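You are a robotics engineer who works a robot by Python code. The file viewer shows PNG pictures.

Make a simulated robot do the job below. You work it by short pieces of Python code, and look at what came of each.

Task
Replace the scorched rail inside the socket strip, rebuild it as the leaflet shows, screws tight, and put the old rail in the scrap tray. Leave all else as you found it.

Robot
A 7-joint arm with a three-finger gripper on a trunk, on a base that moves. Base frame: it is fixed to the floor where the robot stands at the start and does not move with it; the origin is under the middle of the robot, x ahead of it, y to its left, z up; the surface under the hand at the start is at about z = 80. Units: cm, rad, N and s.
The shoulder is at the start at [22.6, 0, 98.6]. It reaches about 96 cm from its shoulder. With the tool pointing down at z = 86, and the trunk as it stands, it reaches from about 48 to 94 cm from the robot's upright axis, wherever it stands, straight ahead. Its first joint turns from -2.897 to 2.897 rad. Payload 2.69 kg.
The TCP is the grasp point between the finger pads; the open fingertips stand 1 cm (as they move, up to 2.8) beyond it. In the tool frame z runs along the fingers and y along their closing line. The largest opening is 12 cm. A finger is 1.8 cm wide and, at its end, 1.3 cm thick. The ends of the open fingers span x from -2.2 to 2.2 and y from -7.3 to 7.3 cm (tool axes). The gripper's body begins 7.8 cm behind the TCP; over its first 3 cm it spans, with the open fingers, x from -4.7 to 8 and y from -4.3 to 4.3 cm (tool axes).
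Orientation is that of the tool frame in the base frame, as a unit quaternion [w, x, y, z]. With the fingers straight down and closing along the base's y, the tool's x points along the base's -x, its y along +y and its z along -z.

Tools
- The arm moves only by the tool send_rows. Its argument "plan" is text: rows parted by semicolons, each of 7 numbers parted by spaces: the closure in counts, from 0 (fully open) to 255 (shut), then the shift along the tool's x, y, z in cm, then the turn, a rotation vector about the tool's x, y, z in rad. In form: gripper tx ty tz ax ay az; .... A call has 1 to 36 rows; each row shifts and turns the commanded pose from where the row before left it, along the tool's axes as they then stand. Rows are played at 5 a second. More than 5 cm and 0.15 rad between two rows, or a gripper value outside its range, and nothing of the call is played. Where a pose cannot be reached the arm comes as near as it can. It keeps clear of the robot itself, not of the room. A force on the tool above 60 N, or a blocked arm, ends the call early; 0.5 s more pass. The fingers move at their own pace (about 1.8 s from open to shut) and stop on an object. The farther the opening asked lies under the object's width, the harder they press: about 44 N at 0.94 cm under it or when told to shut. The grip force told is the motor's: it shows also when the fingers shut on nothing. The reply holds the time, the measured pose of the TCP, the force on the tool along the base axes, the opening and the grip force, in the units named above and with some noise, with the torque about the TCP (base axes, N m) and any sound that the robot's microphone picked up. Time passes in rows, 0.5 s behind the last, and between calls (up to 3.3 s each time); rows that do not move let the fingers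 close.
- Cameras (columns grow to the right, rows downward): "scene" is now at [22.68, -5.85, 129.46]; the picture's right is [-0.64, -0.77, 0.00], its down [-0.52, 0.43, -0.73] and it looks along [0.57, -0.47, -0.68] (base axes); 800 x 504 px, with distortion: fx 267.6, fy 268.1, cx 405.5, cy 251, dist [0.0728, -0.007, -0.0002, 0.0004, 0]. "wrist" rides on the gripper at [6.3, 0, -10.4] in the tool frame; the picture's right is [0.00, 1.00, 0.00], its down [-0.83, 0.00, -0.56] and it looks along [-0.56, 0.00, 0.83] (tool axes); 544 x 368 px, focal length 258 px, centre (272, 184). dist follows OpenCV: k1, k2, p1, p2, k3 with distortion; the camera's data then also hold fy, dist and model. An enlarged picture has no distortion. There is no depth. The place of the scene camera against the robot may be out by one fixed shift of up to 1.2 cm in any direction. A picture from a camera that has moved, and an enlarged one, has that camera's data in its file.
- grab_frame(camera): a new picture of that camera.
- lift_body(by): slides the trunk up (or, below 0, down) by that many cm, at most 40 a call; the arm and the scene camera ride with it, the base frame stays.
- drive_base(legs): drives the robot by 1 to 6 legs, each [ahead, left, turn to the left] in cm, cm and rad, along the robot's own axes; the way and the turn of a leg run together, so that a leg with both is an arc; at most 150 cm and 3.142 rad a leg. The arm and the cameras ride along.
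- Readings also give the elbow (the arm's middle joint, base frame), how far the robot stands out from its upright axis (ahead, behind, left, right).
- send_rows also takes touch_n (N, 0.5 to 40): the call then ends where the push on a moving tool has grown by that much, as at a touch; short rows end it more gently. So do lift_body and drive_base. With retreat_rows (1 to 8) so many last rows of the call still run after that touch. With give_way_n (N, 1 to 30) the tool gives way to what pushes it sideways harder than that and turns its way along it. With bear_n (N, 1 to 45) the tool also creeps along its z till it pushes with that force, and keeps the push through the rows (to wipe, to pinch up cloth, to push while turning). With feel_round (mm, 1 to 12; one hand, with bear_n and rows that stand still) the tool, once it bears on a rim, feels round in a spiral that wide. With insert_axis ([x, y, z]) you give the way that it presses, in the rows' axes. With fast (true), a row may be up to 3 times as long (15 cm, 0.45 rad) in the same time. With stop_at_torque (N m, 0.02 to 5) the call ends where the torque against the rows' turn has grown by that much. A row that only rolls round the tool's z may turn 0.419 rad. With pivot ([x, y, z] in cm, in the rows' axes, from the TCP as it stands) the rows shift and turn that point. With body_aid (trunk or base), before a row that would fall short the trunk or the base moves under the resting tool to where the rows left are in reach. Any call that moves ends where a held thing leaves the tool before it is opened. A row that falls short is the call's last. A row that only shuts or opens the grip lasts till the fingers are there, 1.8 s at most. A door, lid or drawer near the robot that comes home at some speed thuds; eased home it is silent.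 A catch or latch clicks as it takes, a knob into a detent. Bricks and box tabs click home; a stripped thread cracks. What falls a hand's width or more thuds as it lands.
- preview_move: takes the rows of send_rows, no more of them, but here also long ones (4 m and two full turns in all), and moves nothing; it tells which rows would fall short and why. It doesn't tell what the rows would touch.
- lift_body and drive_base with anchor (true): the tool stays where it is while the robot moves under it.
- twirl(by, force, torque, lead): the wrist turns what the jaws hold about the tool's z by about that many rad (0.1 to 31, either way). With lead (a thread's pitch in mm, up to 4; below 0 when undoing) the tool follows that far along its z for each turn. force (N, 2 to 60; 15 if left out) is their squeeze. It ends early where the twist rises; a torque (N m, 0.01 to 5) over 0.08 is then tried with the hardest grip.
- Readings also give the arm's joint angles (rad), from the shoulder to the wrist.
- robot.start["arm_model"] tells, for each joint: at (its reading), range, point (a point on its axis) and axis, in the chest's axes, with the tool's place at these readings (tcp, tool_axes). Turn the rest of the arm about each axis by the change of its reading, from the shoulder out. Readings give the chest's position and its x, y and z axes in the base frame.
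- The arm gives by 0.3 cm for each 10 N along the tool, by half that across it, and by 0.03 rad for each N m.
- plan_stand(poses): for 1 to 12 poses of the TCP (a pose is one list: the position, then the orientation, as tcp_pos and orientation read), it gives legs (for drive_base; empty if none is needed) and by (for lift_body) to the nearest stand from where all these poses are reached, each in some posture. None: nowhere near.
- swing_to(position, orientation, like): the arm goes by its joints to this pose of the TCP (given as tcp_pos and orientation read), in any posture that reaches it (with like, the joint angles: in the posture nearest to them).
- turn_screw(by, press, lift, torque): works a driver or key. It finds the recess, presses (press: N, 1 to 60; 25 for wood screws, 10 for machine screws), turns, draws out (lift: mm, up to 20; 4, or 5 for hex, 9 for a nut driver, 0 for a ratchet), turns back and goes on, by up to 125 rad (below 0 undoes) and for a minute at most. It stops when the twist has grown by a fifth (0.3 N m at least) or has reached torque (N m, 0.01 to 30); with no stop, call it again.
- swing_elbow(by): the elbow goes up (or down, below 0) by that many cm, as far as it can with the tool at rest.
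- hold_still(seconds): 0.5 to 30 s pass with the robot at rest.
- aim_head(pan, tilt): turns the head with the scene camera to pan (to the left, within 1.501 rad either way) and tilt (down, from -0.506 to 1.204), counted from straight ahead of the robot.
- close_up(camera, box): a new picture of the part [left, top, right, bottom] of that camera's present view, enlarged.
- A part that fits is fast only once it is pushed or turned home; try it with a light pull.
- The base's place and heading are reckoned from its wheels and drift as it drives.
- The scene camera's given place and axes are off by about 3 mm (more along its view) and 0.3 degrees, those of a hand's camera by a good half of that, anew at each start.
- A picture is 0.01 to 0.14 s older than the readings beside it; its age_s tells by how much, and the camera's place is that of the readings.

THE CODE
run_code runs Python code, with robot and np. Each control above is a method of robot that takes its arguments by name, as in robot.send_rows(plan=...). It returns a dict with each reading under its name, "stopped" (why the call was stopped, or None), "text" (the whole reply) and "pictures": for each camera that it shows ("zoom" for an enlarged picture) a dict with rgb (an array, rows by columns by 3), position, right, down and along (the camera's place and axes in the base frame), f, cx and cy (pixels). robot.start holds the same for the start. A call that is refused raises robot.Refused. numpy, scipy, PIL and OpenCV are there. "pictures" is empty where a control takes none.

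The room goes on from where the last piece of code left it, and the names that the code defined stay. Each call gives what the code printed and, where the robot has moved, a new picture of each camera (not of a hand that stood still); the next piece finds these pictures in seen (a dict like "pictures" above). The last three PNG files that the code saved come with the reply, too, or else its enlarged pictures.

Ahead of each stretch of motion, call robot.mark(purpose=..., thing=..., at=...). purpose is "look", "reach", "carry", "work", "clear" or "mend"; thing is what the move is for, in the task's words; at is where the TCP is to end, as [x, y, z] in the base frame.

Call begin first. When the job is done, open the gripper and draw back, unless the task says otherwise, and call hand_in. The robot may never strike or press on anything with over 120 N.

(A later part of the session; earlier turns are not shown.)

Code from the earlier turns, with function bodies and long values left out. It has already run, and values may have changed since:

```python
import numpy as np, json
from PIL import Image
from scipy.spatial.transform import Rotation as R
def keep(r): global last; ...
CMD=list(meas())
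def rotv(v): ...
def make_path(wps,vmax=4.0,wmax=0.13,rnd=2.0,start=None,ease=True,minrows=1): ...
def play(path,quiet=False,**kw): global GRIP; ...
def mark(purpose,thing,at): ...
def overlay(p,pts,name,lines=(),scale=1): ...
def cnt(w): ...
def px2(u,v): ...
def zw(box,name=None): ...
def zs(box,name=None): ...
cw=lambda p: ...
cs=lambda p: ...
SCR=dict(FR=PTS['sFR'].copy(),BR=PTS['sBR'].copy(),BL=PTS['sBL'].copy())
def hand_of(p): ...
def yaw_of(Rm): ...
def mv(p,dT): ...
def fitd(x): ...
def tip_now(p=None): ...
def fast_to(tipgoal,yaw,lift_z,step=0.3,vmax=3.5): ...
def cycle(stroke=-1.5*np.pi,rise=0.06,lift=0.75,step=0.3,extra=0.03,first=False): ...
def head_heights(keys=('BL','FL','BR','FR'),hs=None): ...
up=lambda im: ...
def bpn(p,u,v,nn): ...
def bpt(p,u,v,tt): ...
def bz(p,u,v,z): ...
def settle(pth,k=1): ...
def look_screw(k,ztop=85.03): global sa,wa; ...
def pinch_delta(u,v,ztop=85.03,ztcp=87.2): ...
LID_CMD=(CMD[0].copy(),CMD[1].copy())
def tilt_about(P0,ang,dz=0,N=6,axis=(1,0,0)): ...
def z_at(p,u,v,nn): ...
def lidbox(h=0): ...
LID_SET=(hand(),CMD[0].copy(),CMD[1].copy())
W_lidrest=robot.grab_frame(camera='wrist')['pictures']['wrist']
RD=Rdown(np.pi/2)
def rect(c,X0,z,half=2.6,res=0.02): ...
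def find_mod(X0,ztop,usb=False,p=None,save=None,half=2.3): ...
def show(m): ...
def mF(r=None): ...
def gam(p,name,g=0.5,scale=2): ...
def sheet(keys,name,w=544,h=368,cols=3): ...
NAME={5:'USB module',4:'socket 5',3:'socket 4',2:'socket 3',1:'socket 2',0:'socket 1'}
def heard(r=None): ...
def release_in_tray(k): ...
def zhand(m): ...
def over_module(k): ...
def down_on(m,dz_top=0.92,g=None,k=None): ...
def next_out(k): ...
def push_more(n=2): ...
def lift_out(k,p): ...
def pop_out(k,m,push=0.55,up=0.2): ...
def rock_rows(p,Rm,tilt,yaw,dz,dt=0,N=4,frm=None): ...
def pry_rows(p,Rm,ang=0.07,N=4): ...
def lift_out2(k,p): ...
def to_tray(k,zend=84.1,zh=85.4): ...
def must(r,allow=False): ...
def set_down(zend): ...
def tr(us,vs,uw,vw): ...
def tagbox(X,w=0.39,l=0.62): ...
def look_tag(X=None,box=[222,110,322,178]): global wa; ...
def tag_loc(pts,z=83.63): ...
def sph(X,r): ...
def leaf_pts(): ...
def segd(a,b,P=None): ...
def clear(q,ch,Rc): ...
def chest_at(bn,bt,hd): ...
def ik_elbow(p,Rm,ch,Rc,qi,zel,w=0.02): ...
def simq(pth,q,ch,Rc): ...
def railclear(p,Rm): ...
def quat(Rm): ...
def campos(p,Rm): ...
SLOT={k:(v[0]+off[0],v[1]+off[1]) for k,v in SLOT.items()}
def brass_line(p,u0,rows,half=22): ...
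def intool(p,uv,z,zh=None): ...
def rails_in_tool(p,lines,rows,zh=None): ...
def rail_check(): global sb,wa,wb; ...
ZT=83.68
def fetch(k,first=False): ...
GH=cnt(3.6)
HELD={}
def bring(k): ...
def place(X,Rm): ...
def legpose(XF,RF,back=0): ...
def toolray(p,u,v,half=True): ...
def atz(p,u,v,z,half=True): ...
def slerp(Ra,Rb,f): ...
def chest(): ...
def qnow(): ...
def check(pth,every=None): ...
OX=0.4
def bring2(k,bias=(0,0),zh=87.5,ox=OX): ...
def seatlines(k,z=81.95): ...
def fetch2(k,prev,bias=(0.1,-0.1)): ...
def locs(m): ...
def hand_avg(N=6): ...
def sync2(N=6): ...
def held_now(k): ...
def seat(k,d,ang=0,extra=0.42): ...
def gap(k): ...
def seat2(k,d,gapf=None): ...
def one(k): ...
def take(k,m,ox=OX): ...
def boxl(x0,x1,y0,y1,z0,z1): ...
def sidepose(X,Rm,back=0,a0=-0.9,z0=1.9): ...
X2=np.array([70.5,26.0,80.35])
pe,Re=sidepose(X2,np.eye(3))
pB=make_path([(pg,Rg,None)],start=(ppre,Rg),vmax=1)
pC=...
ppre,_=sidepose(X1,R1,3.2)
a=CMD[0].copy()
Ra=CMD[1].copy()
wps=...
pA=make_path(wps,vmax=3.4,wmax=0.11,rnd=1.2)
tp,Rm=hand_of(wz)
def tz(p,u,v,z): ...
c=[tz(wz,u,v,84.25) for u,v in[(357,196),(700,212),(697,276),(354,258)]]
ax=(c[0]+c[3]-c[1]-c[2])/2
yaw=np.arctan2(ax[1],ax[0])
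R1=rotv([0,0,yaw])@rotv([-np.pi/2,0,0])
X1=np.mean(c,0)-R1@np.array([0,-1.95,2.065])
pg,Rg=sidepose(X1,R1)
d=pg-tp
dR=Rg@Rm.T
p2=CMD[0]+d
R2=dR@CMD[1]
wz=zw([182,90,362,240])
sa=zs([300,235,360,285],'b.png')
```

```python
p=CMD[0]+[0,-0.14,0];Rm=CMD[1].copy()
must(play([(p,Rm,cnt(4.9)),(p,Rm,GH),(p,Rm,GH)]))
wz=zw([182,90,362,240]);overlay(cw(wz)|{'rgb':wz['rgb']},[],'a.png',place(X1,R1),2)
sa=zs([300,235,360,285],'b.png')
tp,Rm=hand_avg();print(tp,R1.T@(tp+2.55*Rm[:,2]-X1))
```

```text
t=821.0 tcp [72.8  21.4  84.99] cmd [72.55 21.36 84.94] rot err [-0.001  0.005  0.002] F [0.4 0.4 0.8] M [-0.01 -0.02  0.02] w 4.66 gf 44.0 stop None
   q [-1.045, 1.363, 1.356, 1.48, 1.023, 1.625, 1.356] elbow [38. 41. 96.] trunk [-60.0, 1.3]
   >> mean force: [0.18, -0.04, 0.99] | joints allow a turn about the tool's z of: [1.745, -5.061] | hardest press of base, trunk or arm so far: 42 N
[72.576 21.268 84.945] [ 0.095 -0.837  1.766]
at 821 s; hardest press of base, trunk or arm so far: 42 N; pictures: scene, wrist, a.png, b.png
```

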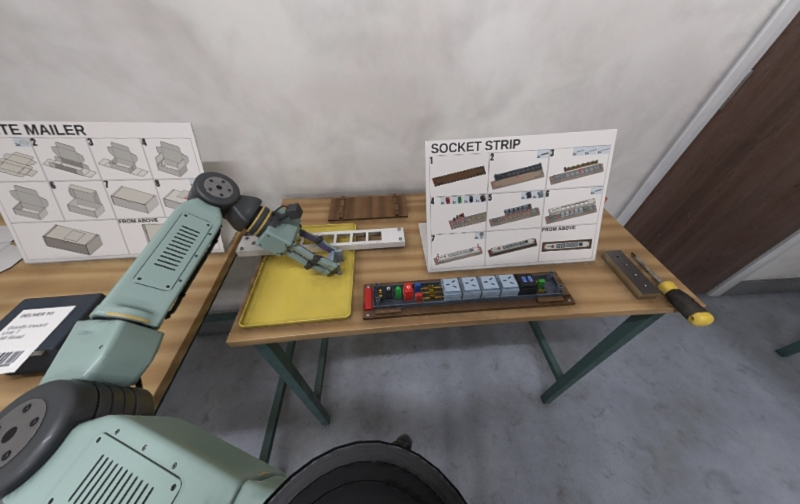

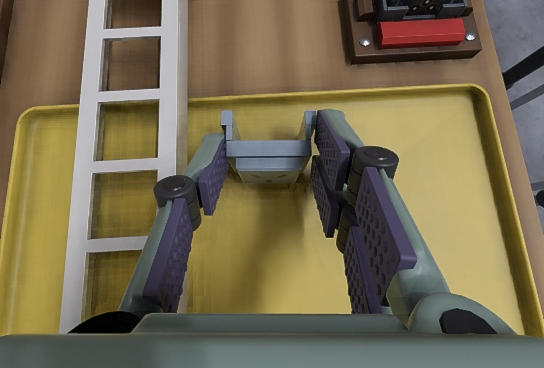

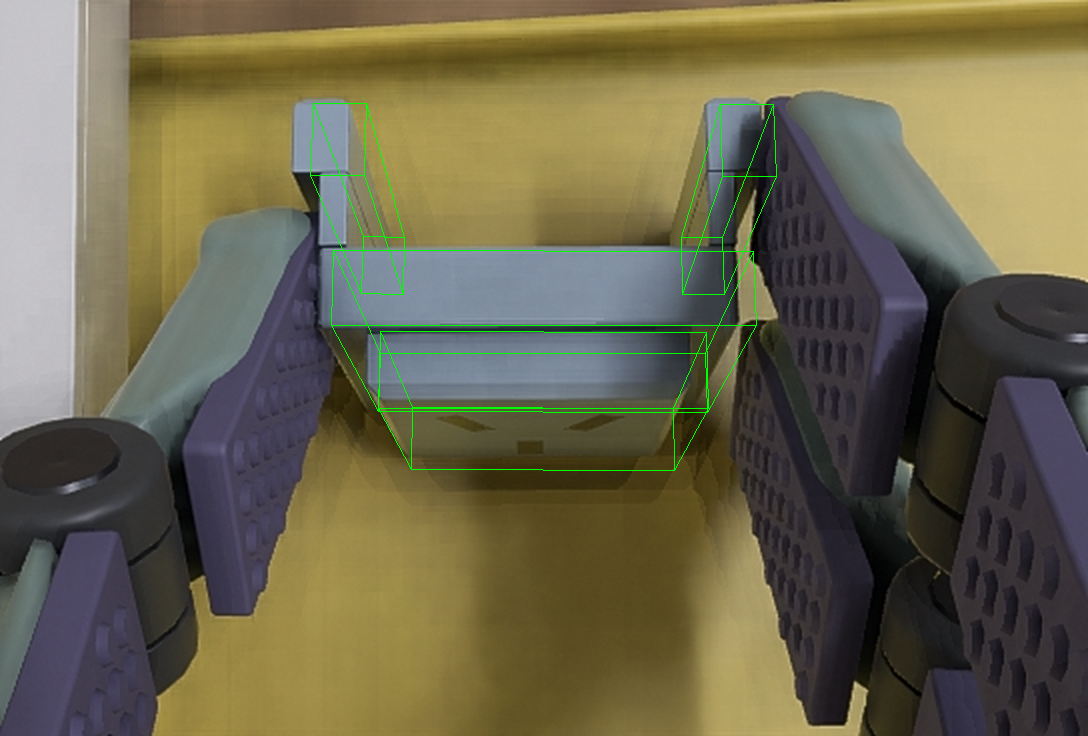

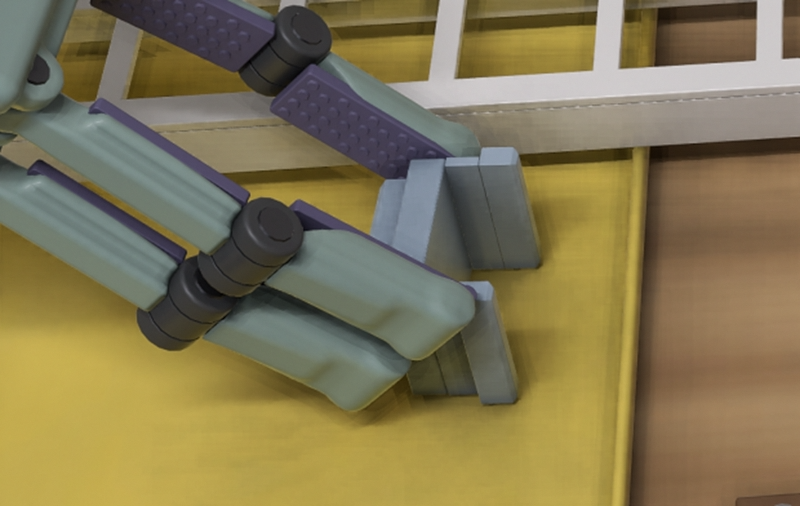

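```python
p=CMD[0]+CMD[1]@np.array([0,-0.1,-0.3]);Rm=CMD[1].copy()
must(play([(CMD[0].copy(),Rm,cnt(5.1)),(p,Rm,cnt(5.1)),(p,Rm,cnt(4.9)),(p,Rm,GH),(p,Rm,GH)]))
wz=zw([182,90,362,240]);overlay(cw(wz)|{'rgb':wz['rgb']},[],'a.png',place(X1,R1),2)
sa=zs([300,235,360,285],'b.png')
tp,Rm=hand_avg();print(tp,R1.T@(tp+2.55*Rm[:,2]-X1))
```

```text
t=823.3 tcp [72.89 21.5  85.1 ] cmd [72.67 21.56 85.15] rot err [-0.001  0.005  0.002] F [0.1 0.5 0.1] M [-0.01  0.01  0.  ] w 4.42 gf 34.0 stop None
   q [-1.042, 1.367, 1.353, 1.473, 1.019, 1.63, 1.358] elbow [38. 41. 96.] trunk [-60.0, 1.3]
   >> mean force: [-0.1, -0.01, -0.12] | joints allow a turn about the tool's z of: [1.745, -5.061] | hardest press of base, trunk or arm so far: 42 N
[72.664 21.398 85.25 ] [ 0.175 -1.145  1.899]
at 823 s; hardest press of base, trunk or arm so far: 42 N; pictures: scene, wrist, a.png, b.png
```

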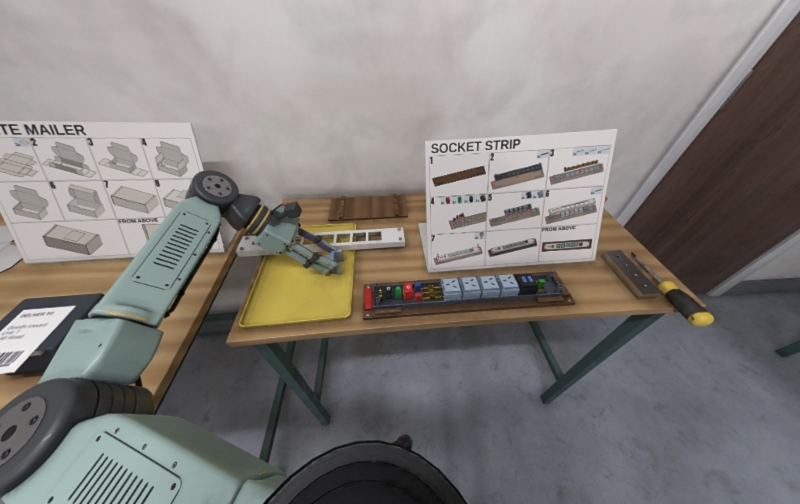

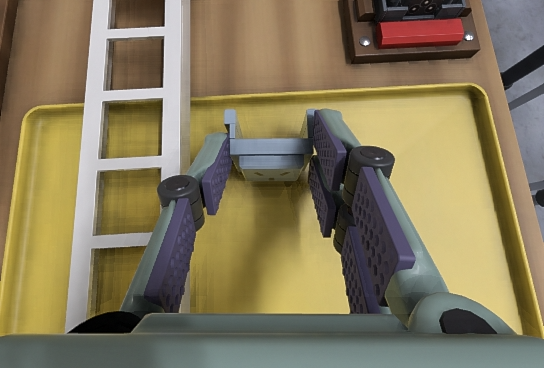

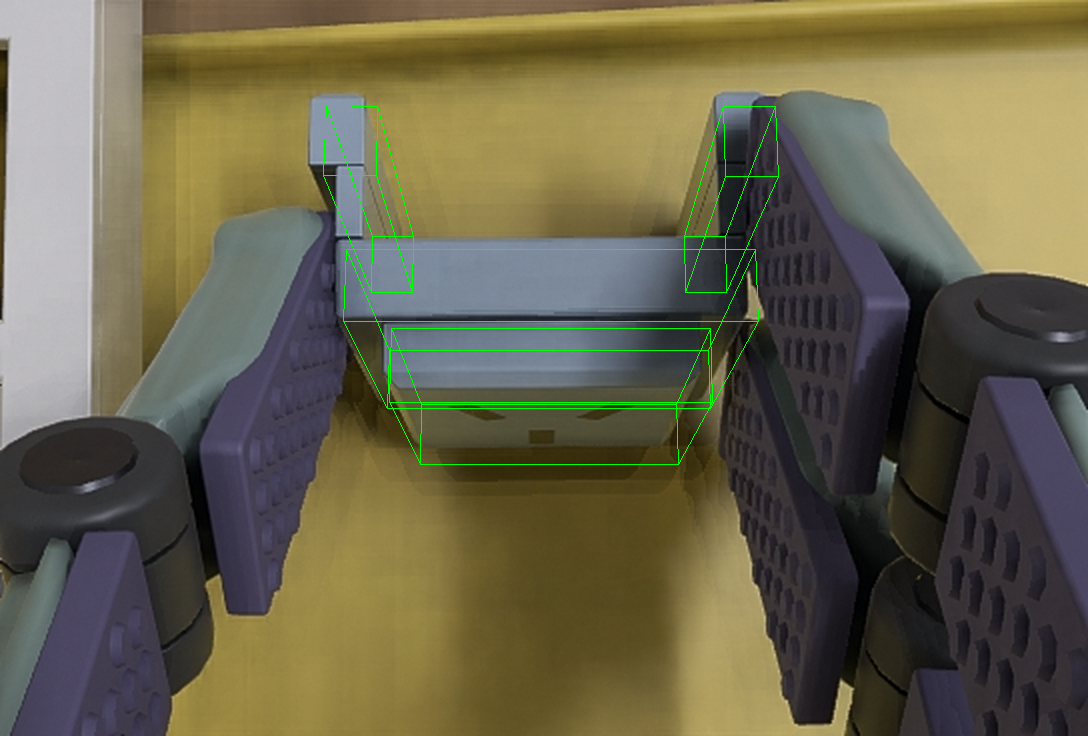

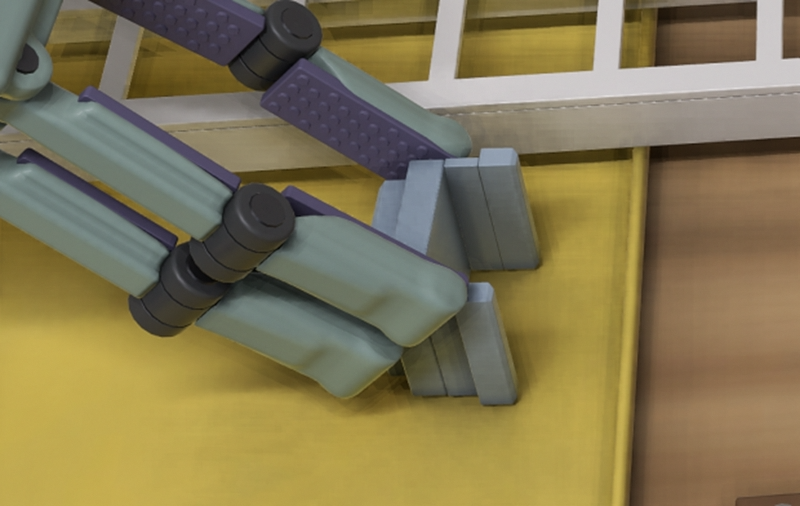

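```python
X1b=X1+[0.1,-0.08,0];Lp=R1.T@(tp-X1b);LR=R1.T@Rm;print(Lp,R.from_matrix(LR@(rotv([np.pi/4,0,0])@RD).T).as_rotvec())
off=CMD[0]-tp;offR=CMD[1]@Rm.T
c0=X1b+R1@[0,0,1.65];X2=np.array([70.3,25.5,80.35]);c1=X2+[0,0,1.65]
def wp(c,Rmod):
    X=c-Rmod@np.array([0,0,1.65]);return (X+Rmod@Lp+off,offR@Rmod@LR,None)
wps=[wp(c0+[0,0,0.9],R1)]
for f in np.linspace(0,1,9)[1:]:
    c=c0*(1-f)+c1*f;c[2]=83.6 if f<0.9 else 83.1
    wps.append(wp(c,slerp(R1,np.eye(3),f)))
wps.append(wp(c1+[0,0,0.55],np.eye(3)))
pC=make_path(wps,vmax=1.0,wmax=0.09,rnd=0.4);print(len(pC),pC[-1][0]);check(pC,4);
mark('mend','fallen socket module',wp(c1,np.eye(3))[0])
must(play(pC))
sa=zs([280,240,370,305],'b.png');wz=zw([182,90,362,240],'a.png')
```

```text
[ 0.072 -2.95   3.774] [ 0.001  0.002 -0.001]
20 [70.375 22.716 84.577]
0 [-1.05  1.37  1.35  1.48  1.02  1.63  1.35] [44.  37.3 25.3 25.3] elbow [38. 41. 96.]
6 [-1.03  1.62  1.42  1.7   1.25  1.61  1.13] [44.8 28.9 22.5 19.3] elbow [ 39.  41. 104.]
12 [-0.9   1.84  1.58  1.88  1.52  1.68  0.84] [44.6 18.2 17.7 12.4] elbow [ 43.  38. 112.]
19 [-0.65  1.93  1.86  1.94  1.75  1.86  0.57] [41.8  8.4  8.   8.2] elbow [ 49.  32. 114.]
  limit margin [1.81 0.23 0.71 0.62 1.11 0.15 1.65]
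t=827.7 tcp [70.53 22.76 84.53] cmd [70.38 22.72 84.58] rot err [-0.003  0.004 -0.003] F [ 0.5 -0.9 -0.6] M [-0.01  0.01  0.02] w 4.42 gf 33.5 stop None
   q [-0.651, 1.929, 1.862, 1.939, 1.751, 1.852, 0.576] elbow [ 49.  32. 114.] trunk [-60.0, 1.3]
   >> joints allow a turn about the tool's z of: [2.443, -3.491] | hardest press of base, trunk or arm so far: 42 N
at 828 s; hardest press of base, trunk or arm so far: 42 N; pictures: scene, wrist, b.png, a.png
```

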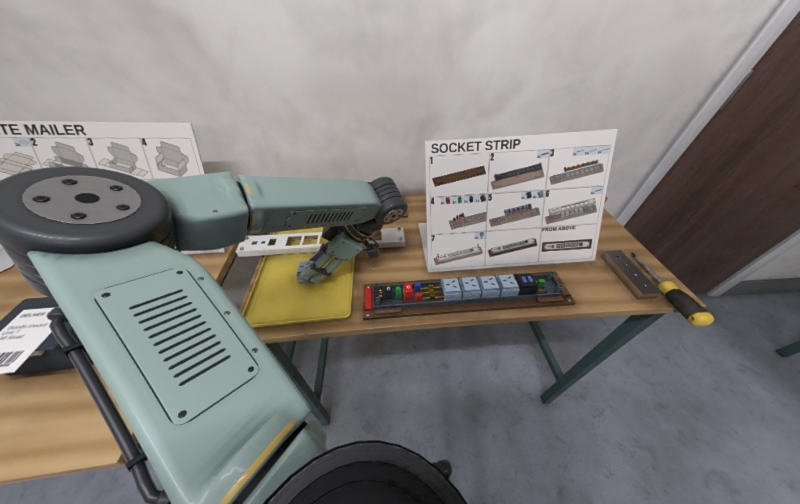

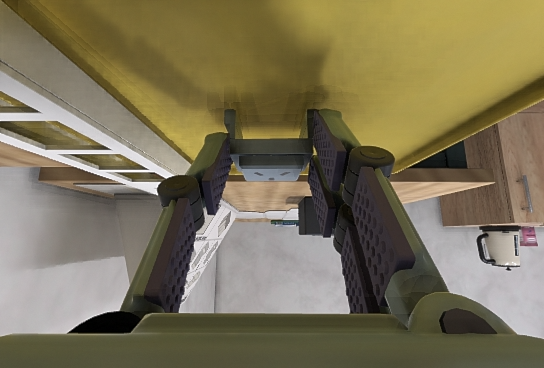

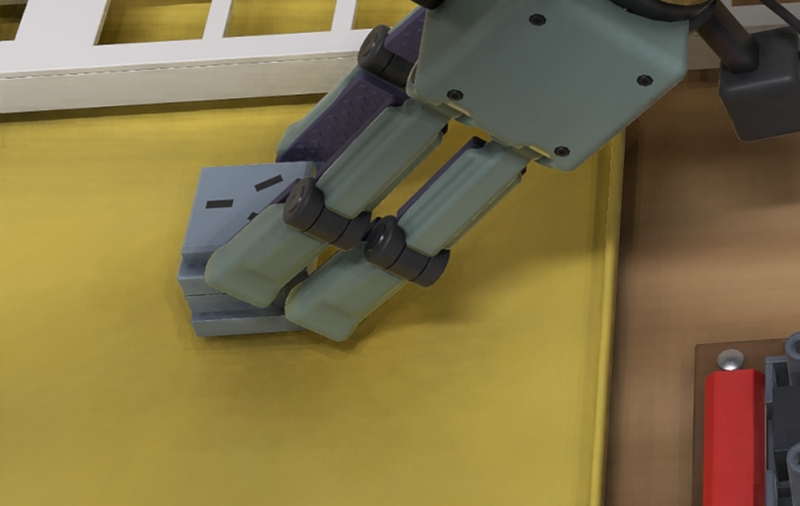

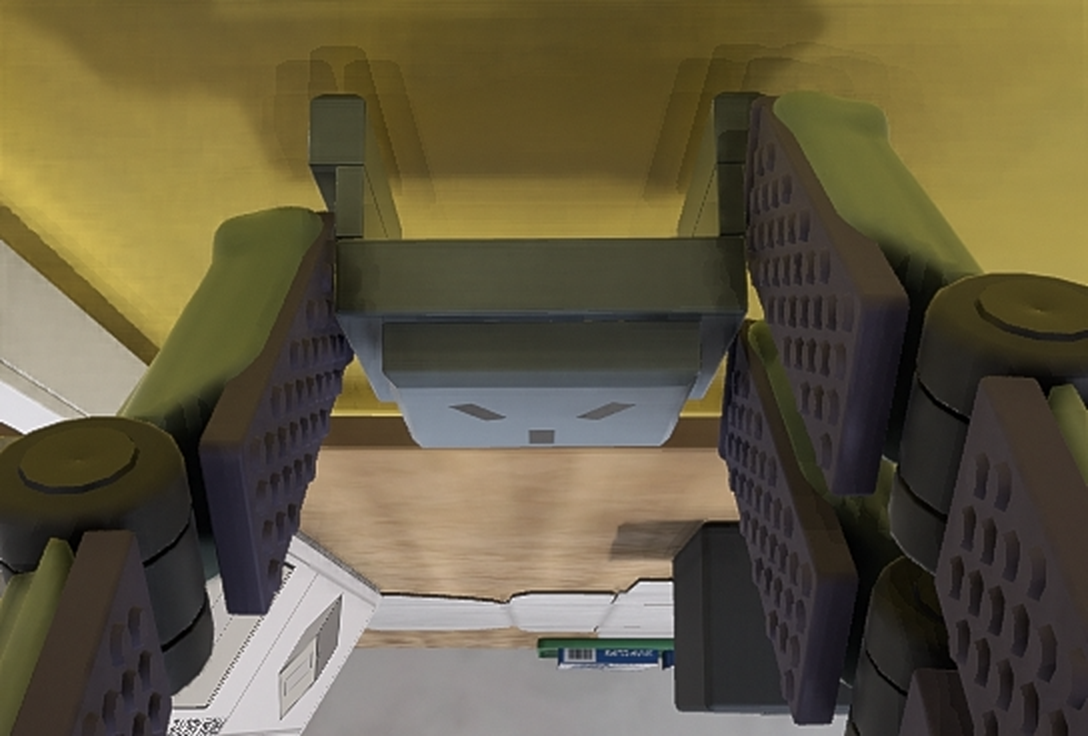

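```python
r=play(make_path([(CMD[0]+[0,0,-0.7],None,None)],vmax=0.2,ease=False),touch_n=3.3)
print(heard(),hand_avg()[0]);assert r['gripper_width']>4.2
wz=zw([182,90,362,240],'a.png')
```

```text
t=829.0 tcp [70.48 22.58 84.34] cmd [70.48 22.58 84.34] rot err [0. 0. 0.] F [ 0.  -0.3  0.2] M [-0.    0.01  0.  ] w 4.42 gf 33.3 stop stopped in row 4: the force on the tool changed by as much as was asked; the commanded pose now lies on the row's line, as far along as the tool got
   q [-0.649, 1.925, 1.866, 1.939, 1.752, 1.848, 0.572] elbow [ 49.  32. 114.] trunk [-60.0, 1.3]
   >> joints allow a turn about the tool's z of: [2.443, -3.491] | hardest press of base, trunk or arm so far: 42 N | stopped in row 4: the force on the tool changed by as much as was asked; the commanded pose now lies on the row's line, as far along as the tool got
[] [70.494 22.725 84.203]
at 829 s; hardest press of base, trunk or arm so far: 42 N; pictures: scene, wrist, a.png
```

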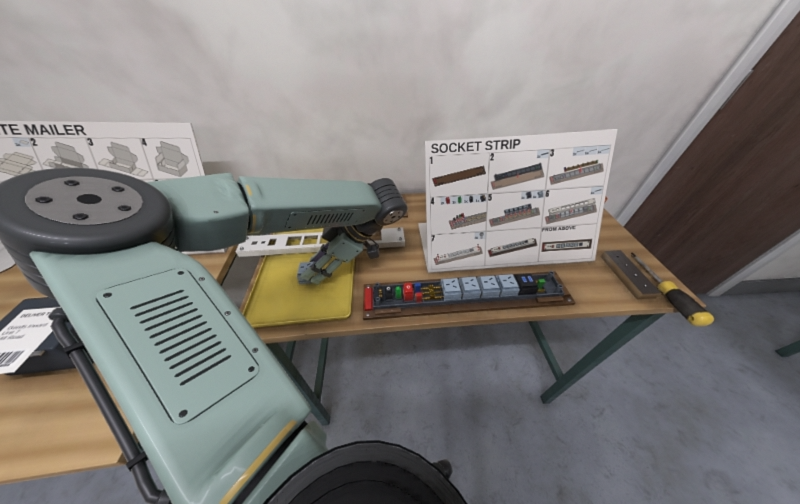

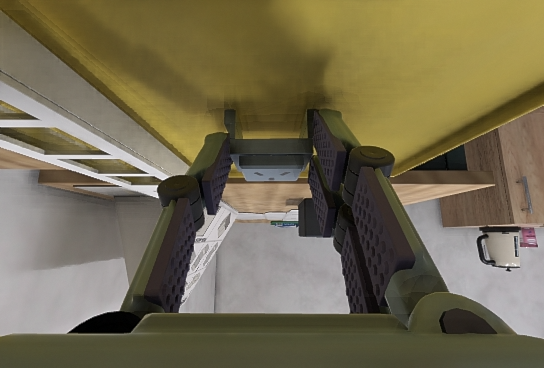

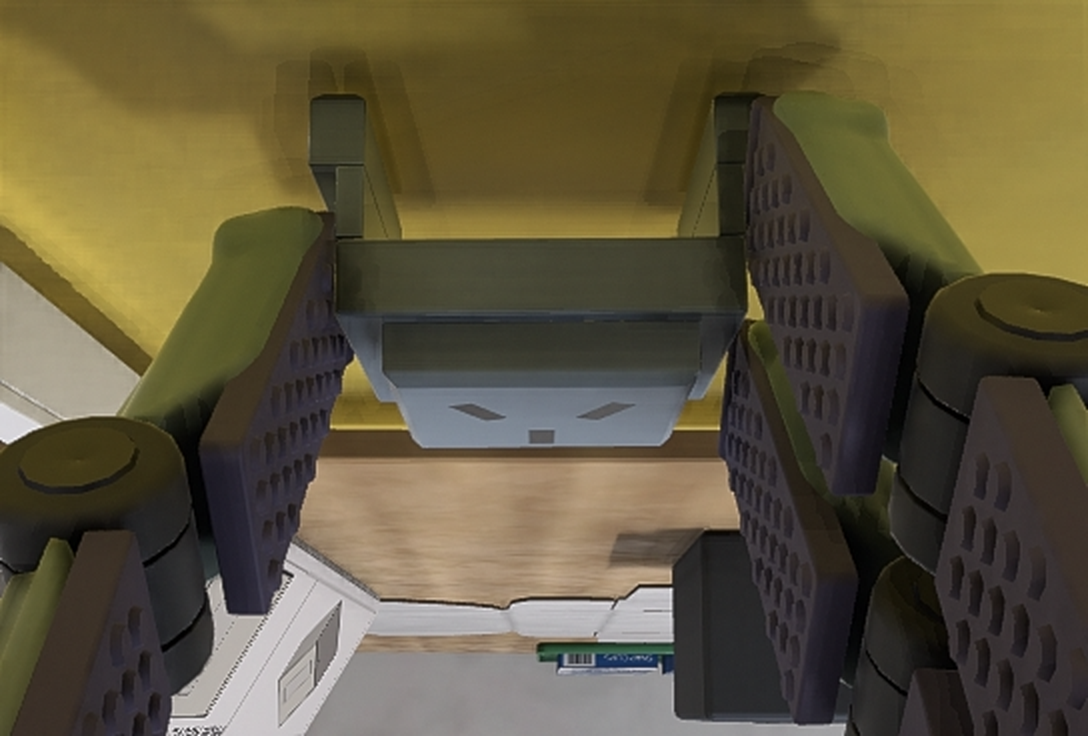

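```python
sync2()
a=CMD[0].copy();Ra=CMD[1].copy()
Xm=a-Lp;print('module',Xm);SLOT[0]=Xm[:2].copy()
tg=np.array([Xm[0]+0.06,Xm[1]+OX,85.3]);mark('reach',NAME[0],[tg[0],tg[1],84.5])
must(play([(a,Ra,cnt(5.9))],quiet=True))
t0=a+2.4*Ra[:,2];t1=tg+2.4*RD[:,2]
wps=[]
for f in np.linspace(0,1,5)[1:]:
    Rm=slerp(Ra,RD,f);tc=t0*(1-f)+t1*f+[0,0,0.35*np.sin(np.pi*f)];wps.append((tc-2.4*Rm[:,2],Rm,cnt(5.9)))
pth=make_path(wps,vmax=1.5,wmax=0.11,rnd=0.5);print(len(pth))
must(play(pth,quiet=True))
m=find_mod(SLOT[0],ZT);show(m)
m=take(0,m);HELD['loc']=locs(m);print(HELD['loc'])
wz=zw([182,90,362,230],'a.png')
```

```text
sync [ 0.01  0.14 -0.14] [-0.002 -0.002 -0.004]
module [70.422 25.675 80.429]
9
  module [70.38 25.58 83.68] ang -0.006 scale 0.999 in tool [ 0.45 -0.    1.76] dyaw -0.012 hand [70.37 26.02 85.44]
  module [70.25 25.5  83.68] ang -0.005 scale 0.986 in tool [0.52 0.   0.69] dyaw -0.003 hand [70.26 26.01 84.37]
  last step [ 0.06 -0.   -0.03]
  module [70.47 25.47 83.68] ang -0.007 scale 0.998 in tool [0.44 0.06 0.82] dyaw -0.002 hand [70.53 25.91 84.5 ]
  w 4.4 34.0 top below tcp 0.84
[0.432 0.059 0.838]
at 834 s; hardest press of base, trunk or arm so far: 42 N; pictures: scene, wrist, a.png
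```

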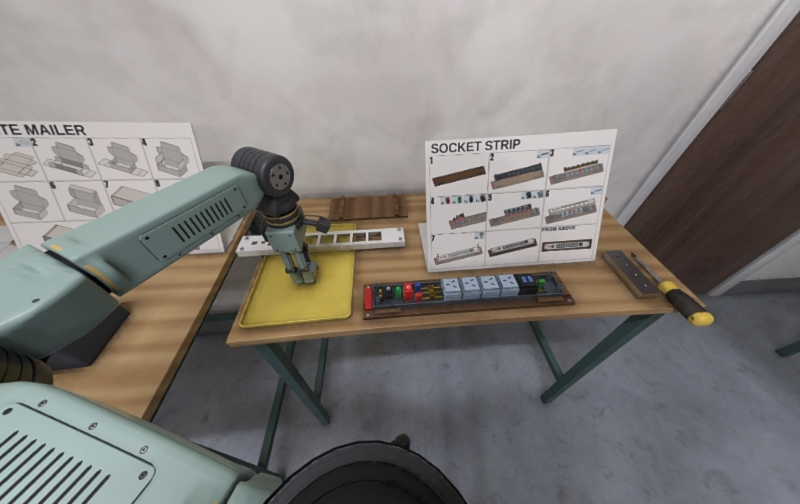

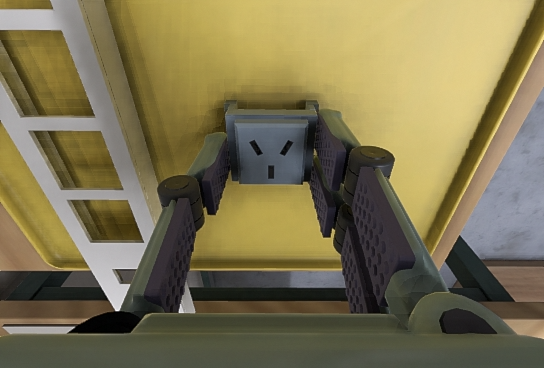

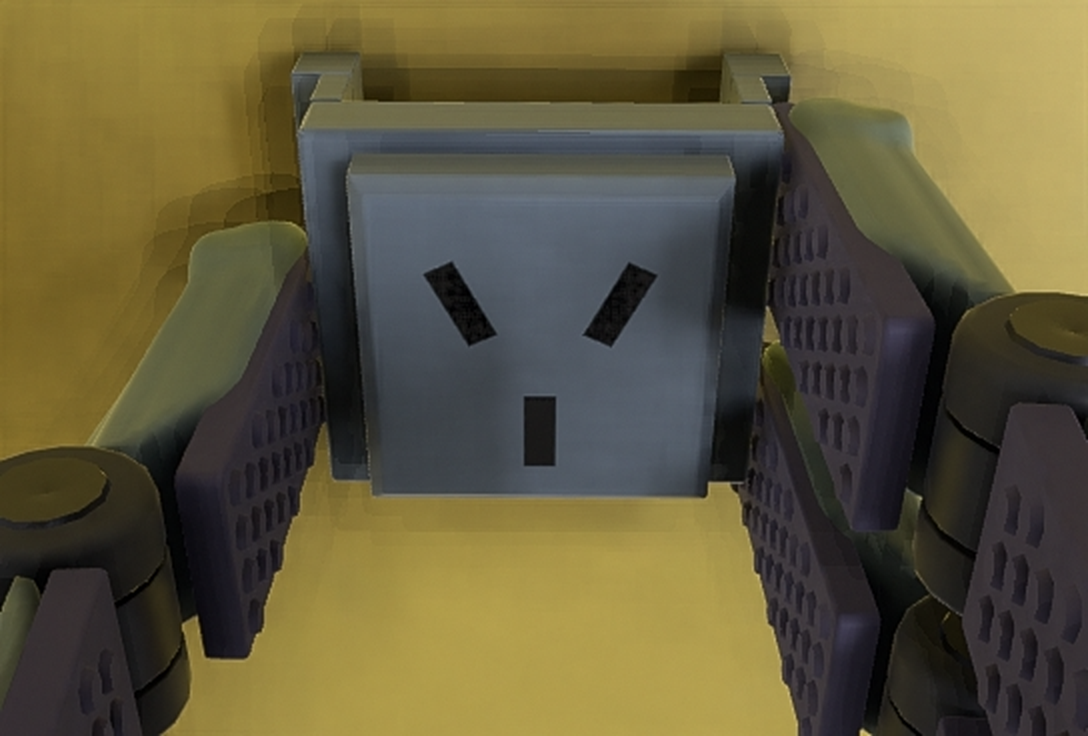

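```python
pth=bring2(0,(-0.15,-0.1),zh=88.1,ox=HELD['loc'][0])
must(play(pth));assert last['gripper_width']>4.2
d,ang=gap(0)
wz=zw([162,0,382,260],'a.png')
```

```text
t=837.5 tcp [61.77 -2.59 88.15] cmd [61.6  -2.52 88.1 ] rot err [0.003 0.001 0.004] F [ 0.1 -0.2  0.4] M [-0.01 -0.02  0.01] w 4.4 gf 34.2 stop None
   q [-0.625, 1.897, 1.473, 2.15, 1.246, 1.475, 0.25] elbow [ 49.  31. 114.] trunk [-60.0, 1.3]
   >> joints allow a turn about the tool's z of: [2.793, -3.316] | hardest press of base, trunk or arm so far: 42 N
  held [0.43 0.06 0.84] was [0.43 0.06 0.84] neighbour [4.63 0.04 3.5 ] correction [ 0.05  0.02 -2.68] dyaw -0.007 nb at [61.67 -7.28 84.55] hand [61.68 -2.68 88.13]
at 838 s; hardest press of base, trunk or arm so far: 42 N; pictures: scene, wrist, a.png
```

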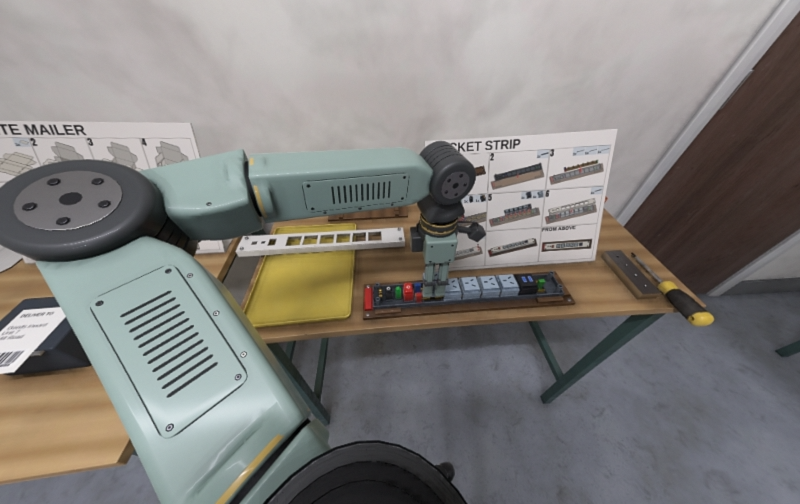

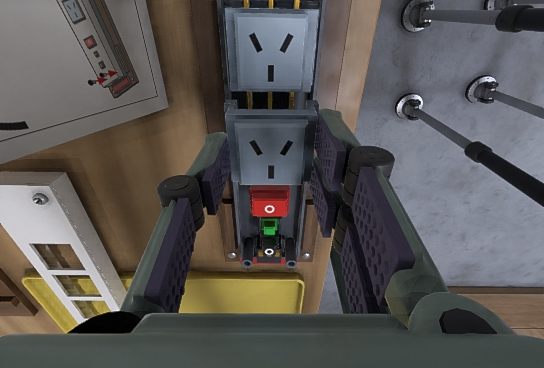

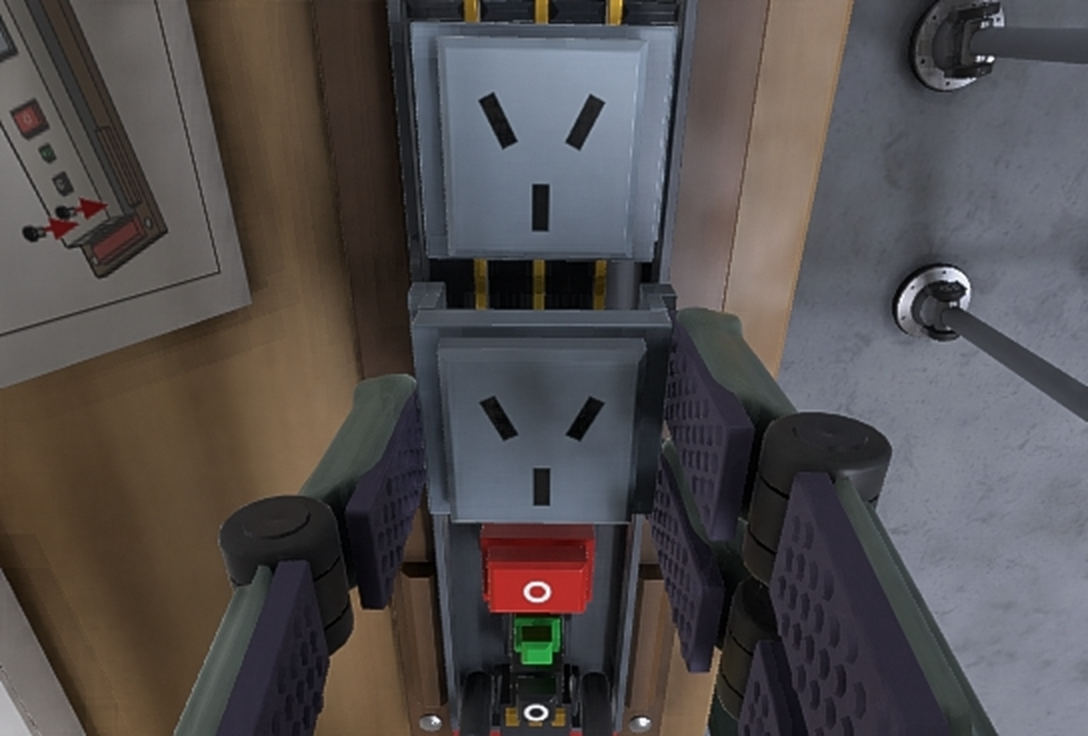

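```python
print(seat2(0,d))
sa=zs([355,260,585,330],'b.png')
```

```text
held [0.43 0.06 0.85] was [0.43 0.06 0.84] neighbour [4.65 0.11 1.59] correction [-0.03 -0.02 -0.75] dyaw -0.008 nb at [61.6  -7.33 84.55] hand [61.69 -2.67 86.03]
   stopped in row 2: it sank and bears again, or is held from two sides; the commanded pose is now the measured one ['heard: snap'] [-0.02, 0.01, 0.02] F [-0.5  0.4  5.3] w 4.4 t 841.1
  held [0.43 0.06 0.84] was [0.43 0.06 0.84] neighbour [4.66 0.1  0.82] correction [-0.02 -0.03  0.01] dyaw -0.009 nb at [61.5  -7.34 84.55] hand [61.57 -2.69 85.48]
(True, array([-0.016, -0.026,  0.012]))
at 841 s; hardest press of base, trunk or arm so far: 42 N; pictures: scene, wrist, b.png
```

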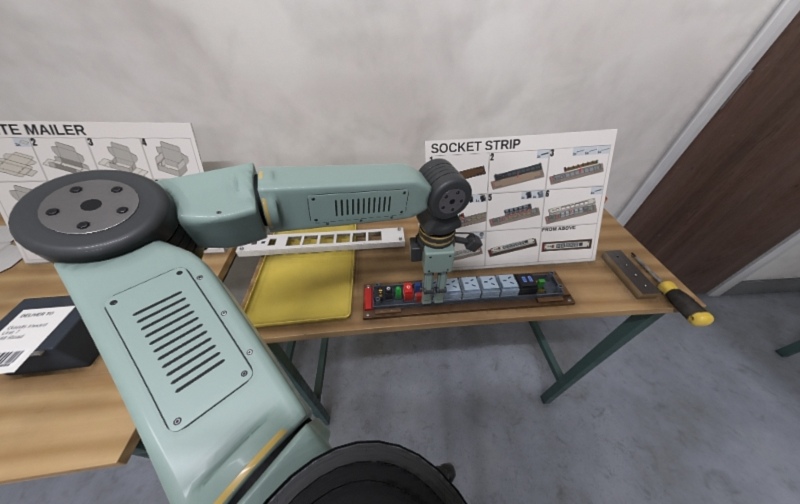

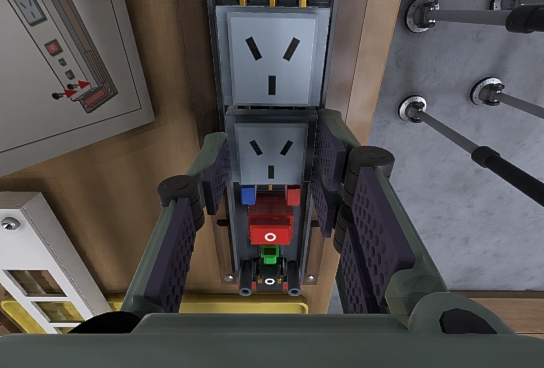

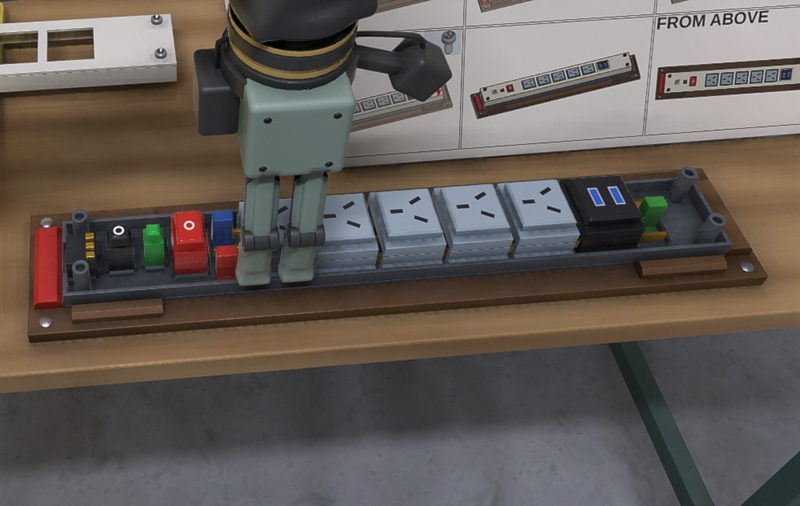

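```python
print(LID_SET,LID_CMD,SCR,type(W_lidrest))
sa=zs([230,205,410,275],'a.png')
sb=zs([420,130,620,275],'b.png')
gam(W_lidrest,'c.png',1.0,2) if isinstance(W_lidrest,dict) else None
```

```text
((array([80.718, 22.191, 84.351]), array([[-0.001, -1.   , -0.003],
       [-1.   ,  0.001,  0.027],
       [-0.027,  0.003, -1.   ]])), array([80.809, 22.227, 84.165]), array([[-0.002, -1.   ,  0.   ],
       [-1.   ,  0.002,  0.015],
       [-0.015, -0.   , -1.   ]])) (array([ 62.082, -10.9  ,  85.28 ]), array([[-0., -1.,  0.],
       [-1.,  0.,  0.],
       [-0., -0., -1.]])) {'FR': array([ 59.845, -30.56 ,  84.641]), 'BR': array([ 63.638, -30.577,  84.645]), 'BL': array([63.569,  8.966, 84.643]), 'FL': array([59.776,  8.984, 84.64 ])} <class 'dict'>
at 841 s; hardest press of base, trunk or arm so far: 42 N; pictures: a.png, b.png, c.png
```

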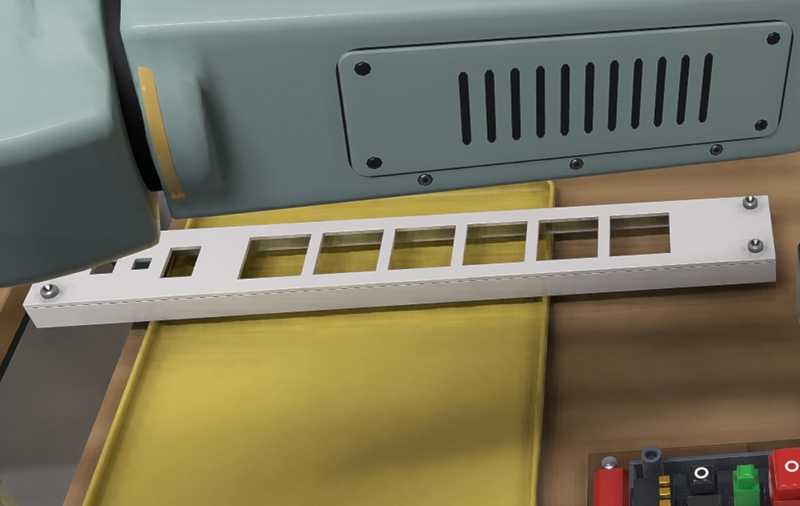

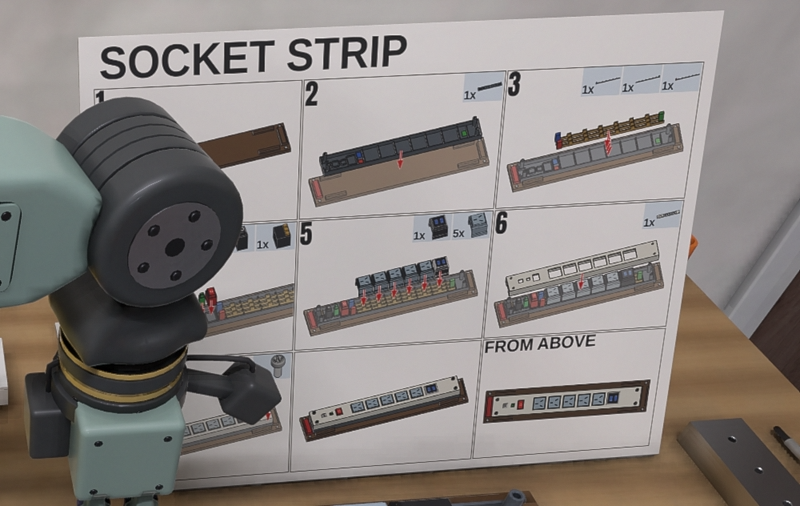

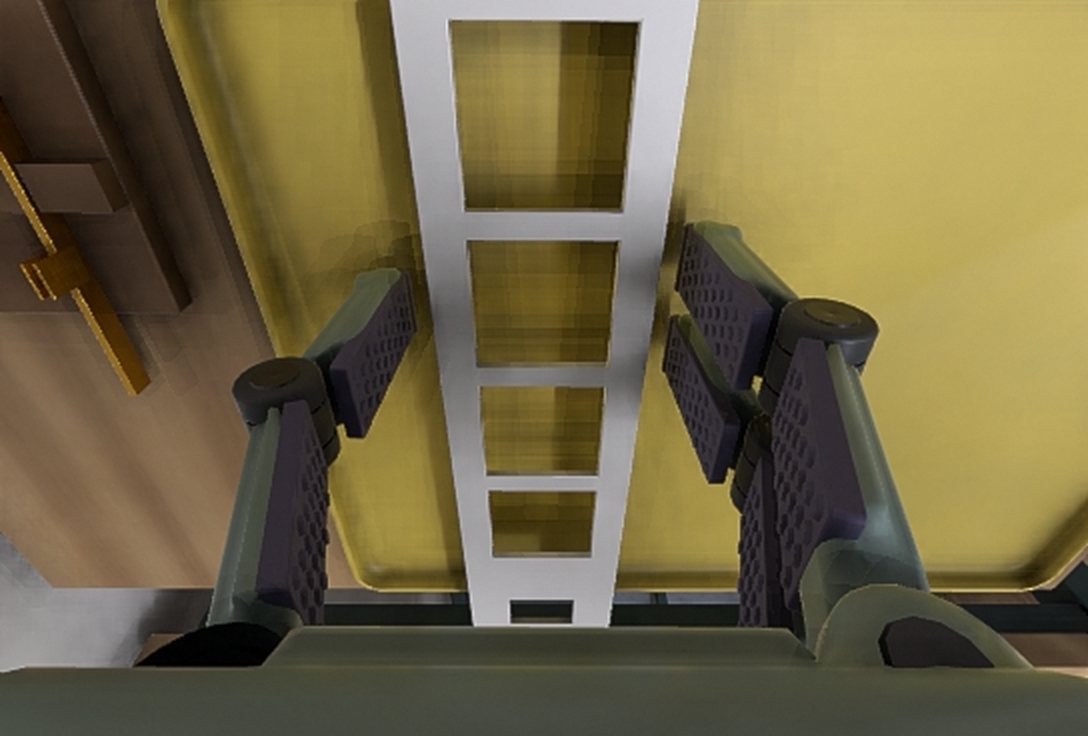

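```python
sync2()
a=CMD[0].copy();Ra=CMD[1].copy()
mark('clear',NAME[0],a+[0,0,2.8])
must(play([(a,Ra,cnt(5.4))],quiet=True))
tg=np.array([80.55,22.3,87.0]);mark('reach','lid',[80.55,22.3,84.3])
wps=[(np.r_[a[:2],88.3],RD,cnt(5.7)),(np.array([64.5,4,89.2]),RD,cnt(6.3)),(np.array([78.8,20.3,88.8]),RD,cnt(7.2)),(tg,RD,cnt(7.2))]
pth=make_path(wps,vmax=3.8,rnd=1.3);check(pth,3)
must(play(pth))
wz=zw([150,0,394,320],'a.png')
sa=zs([355,260,585,330],'b.png')
```

```text
  sync [-0.24 -0.05  0.01] [-0.    -0.     0.001]
0 [-0.62  1.89  1.49  2.16  1.26  1.46  0.25] [41.  16.9  8.8 12.2] elbow [ 50.  31. 114.]
5 [-0.82  1.83  1.49  1.88  1.3   1.56  0.71] [43.9 15.8 11.   8.2] elbow [ 45.  36. 112.]
10 [-0.76  1.77  1.58  1.44  1.38  1.59  1.1 ] [42.5 21.4 20.5 14.2] elbow [ 47.  35. 109.]
  limit margin [2.04 0.27 0.99 0.4  1.49 0.4  1.9 ]
t=844.2 tcp [80.8  22.4  86.97] cmd [80.55 22.3  87.  ] rot err [ 0.001  0.009 -0.001] F [-0.1  0.8  0.8] M [-0.    0.03  0.01] w 7.14 gf 0.1 stop None
   q [-0.747, 1.766, 1.585, 1.417, 1.372, 1.595, 1.11] elbow [ 47.  35. 109.] trunk [-60.0, 1.3]
   >> joints allow a turn about the tool's z of: [1.92, -4.189] | hardest press of base, trunk or arm so far: 42 N
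at 844 s; hardest press of base, trunk or arm so far: 42 N; pictures: scene, wrist, a.png, b.png
```

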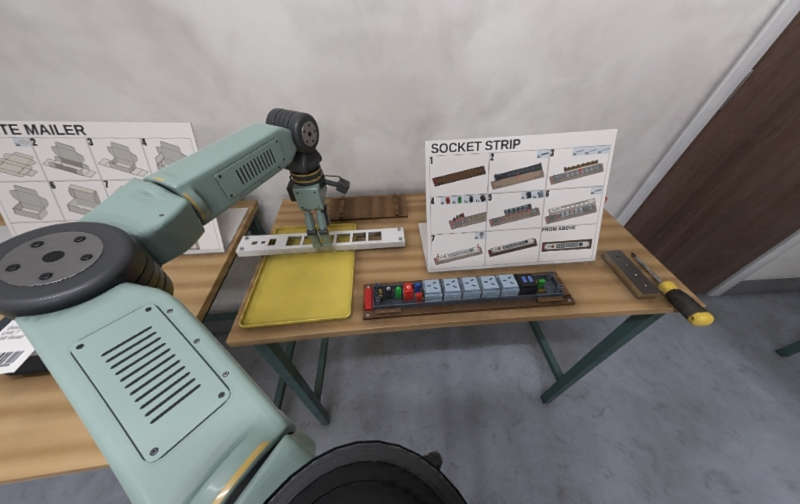

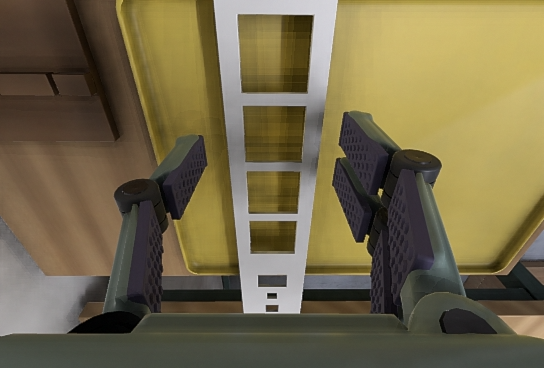

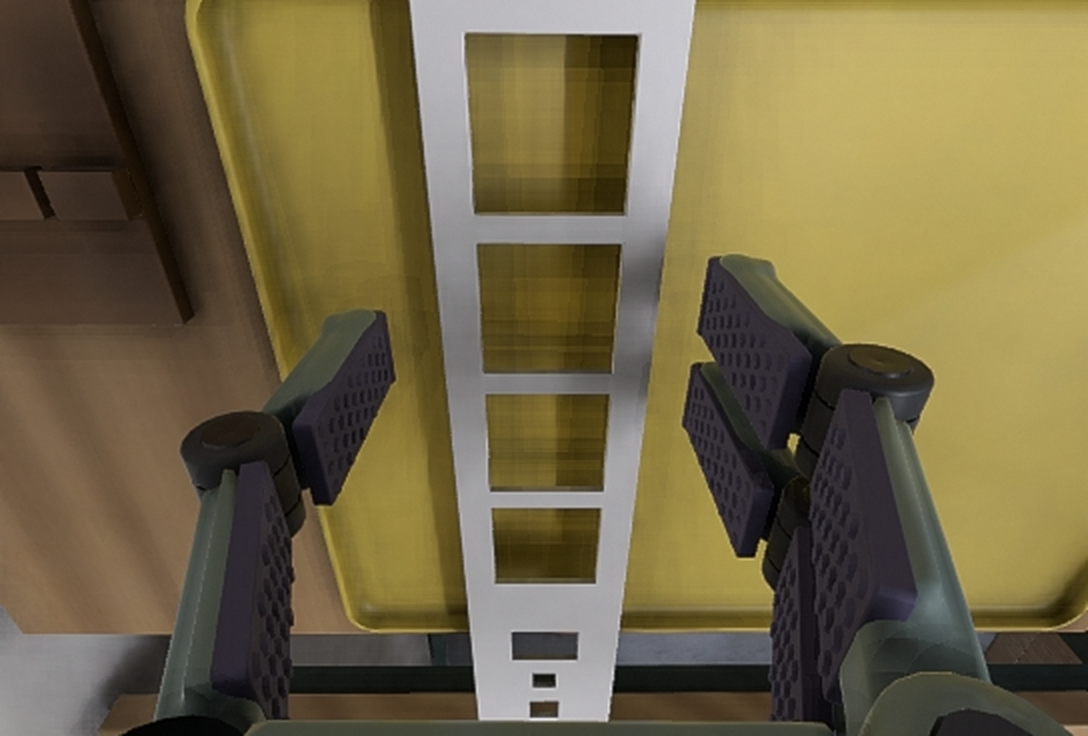

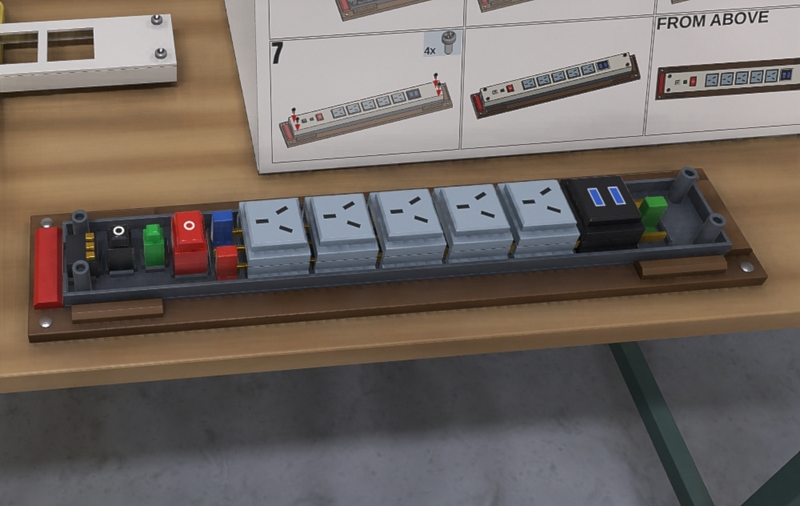

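```python
z1=zs([535,232,600,262]);z2=zs([480,188,545,232]);z3=zs([543,146,612,190]);z4=zs([422,190,490,234])
im=np.vstack([np.hstack([z1['rgb'],z2['rgb']]),np.hstack([z3['rgb'],z4['rgb']])]);Image.fromarray(im).save('a.png')
sb=zs([360,272,450,322],'b.png');sc=zs([490,262,580,312],'c.png')
```

```text
at 844 s; hardest press of base, trunk or arm so far: 42 N; pictures: a.png, b.png, c.png
```

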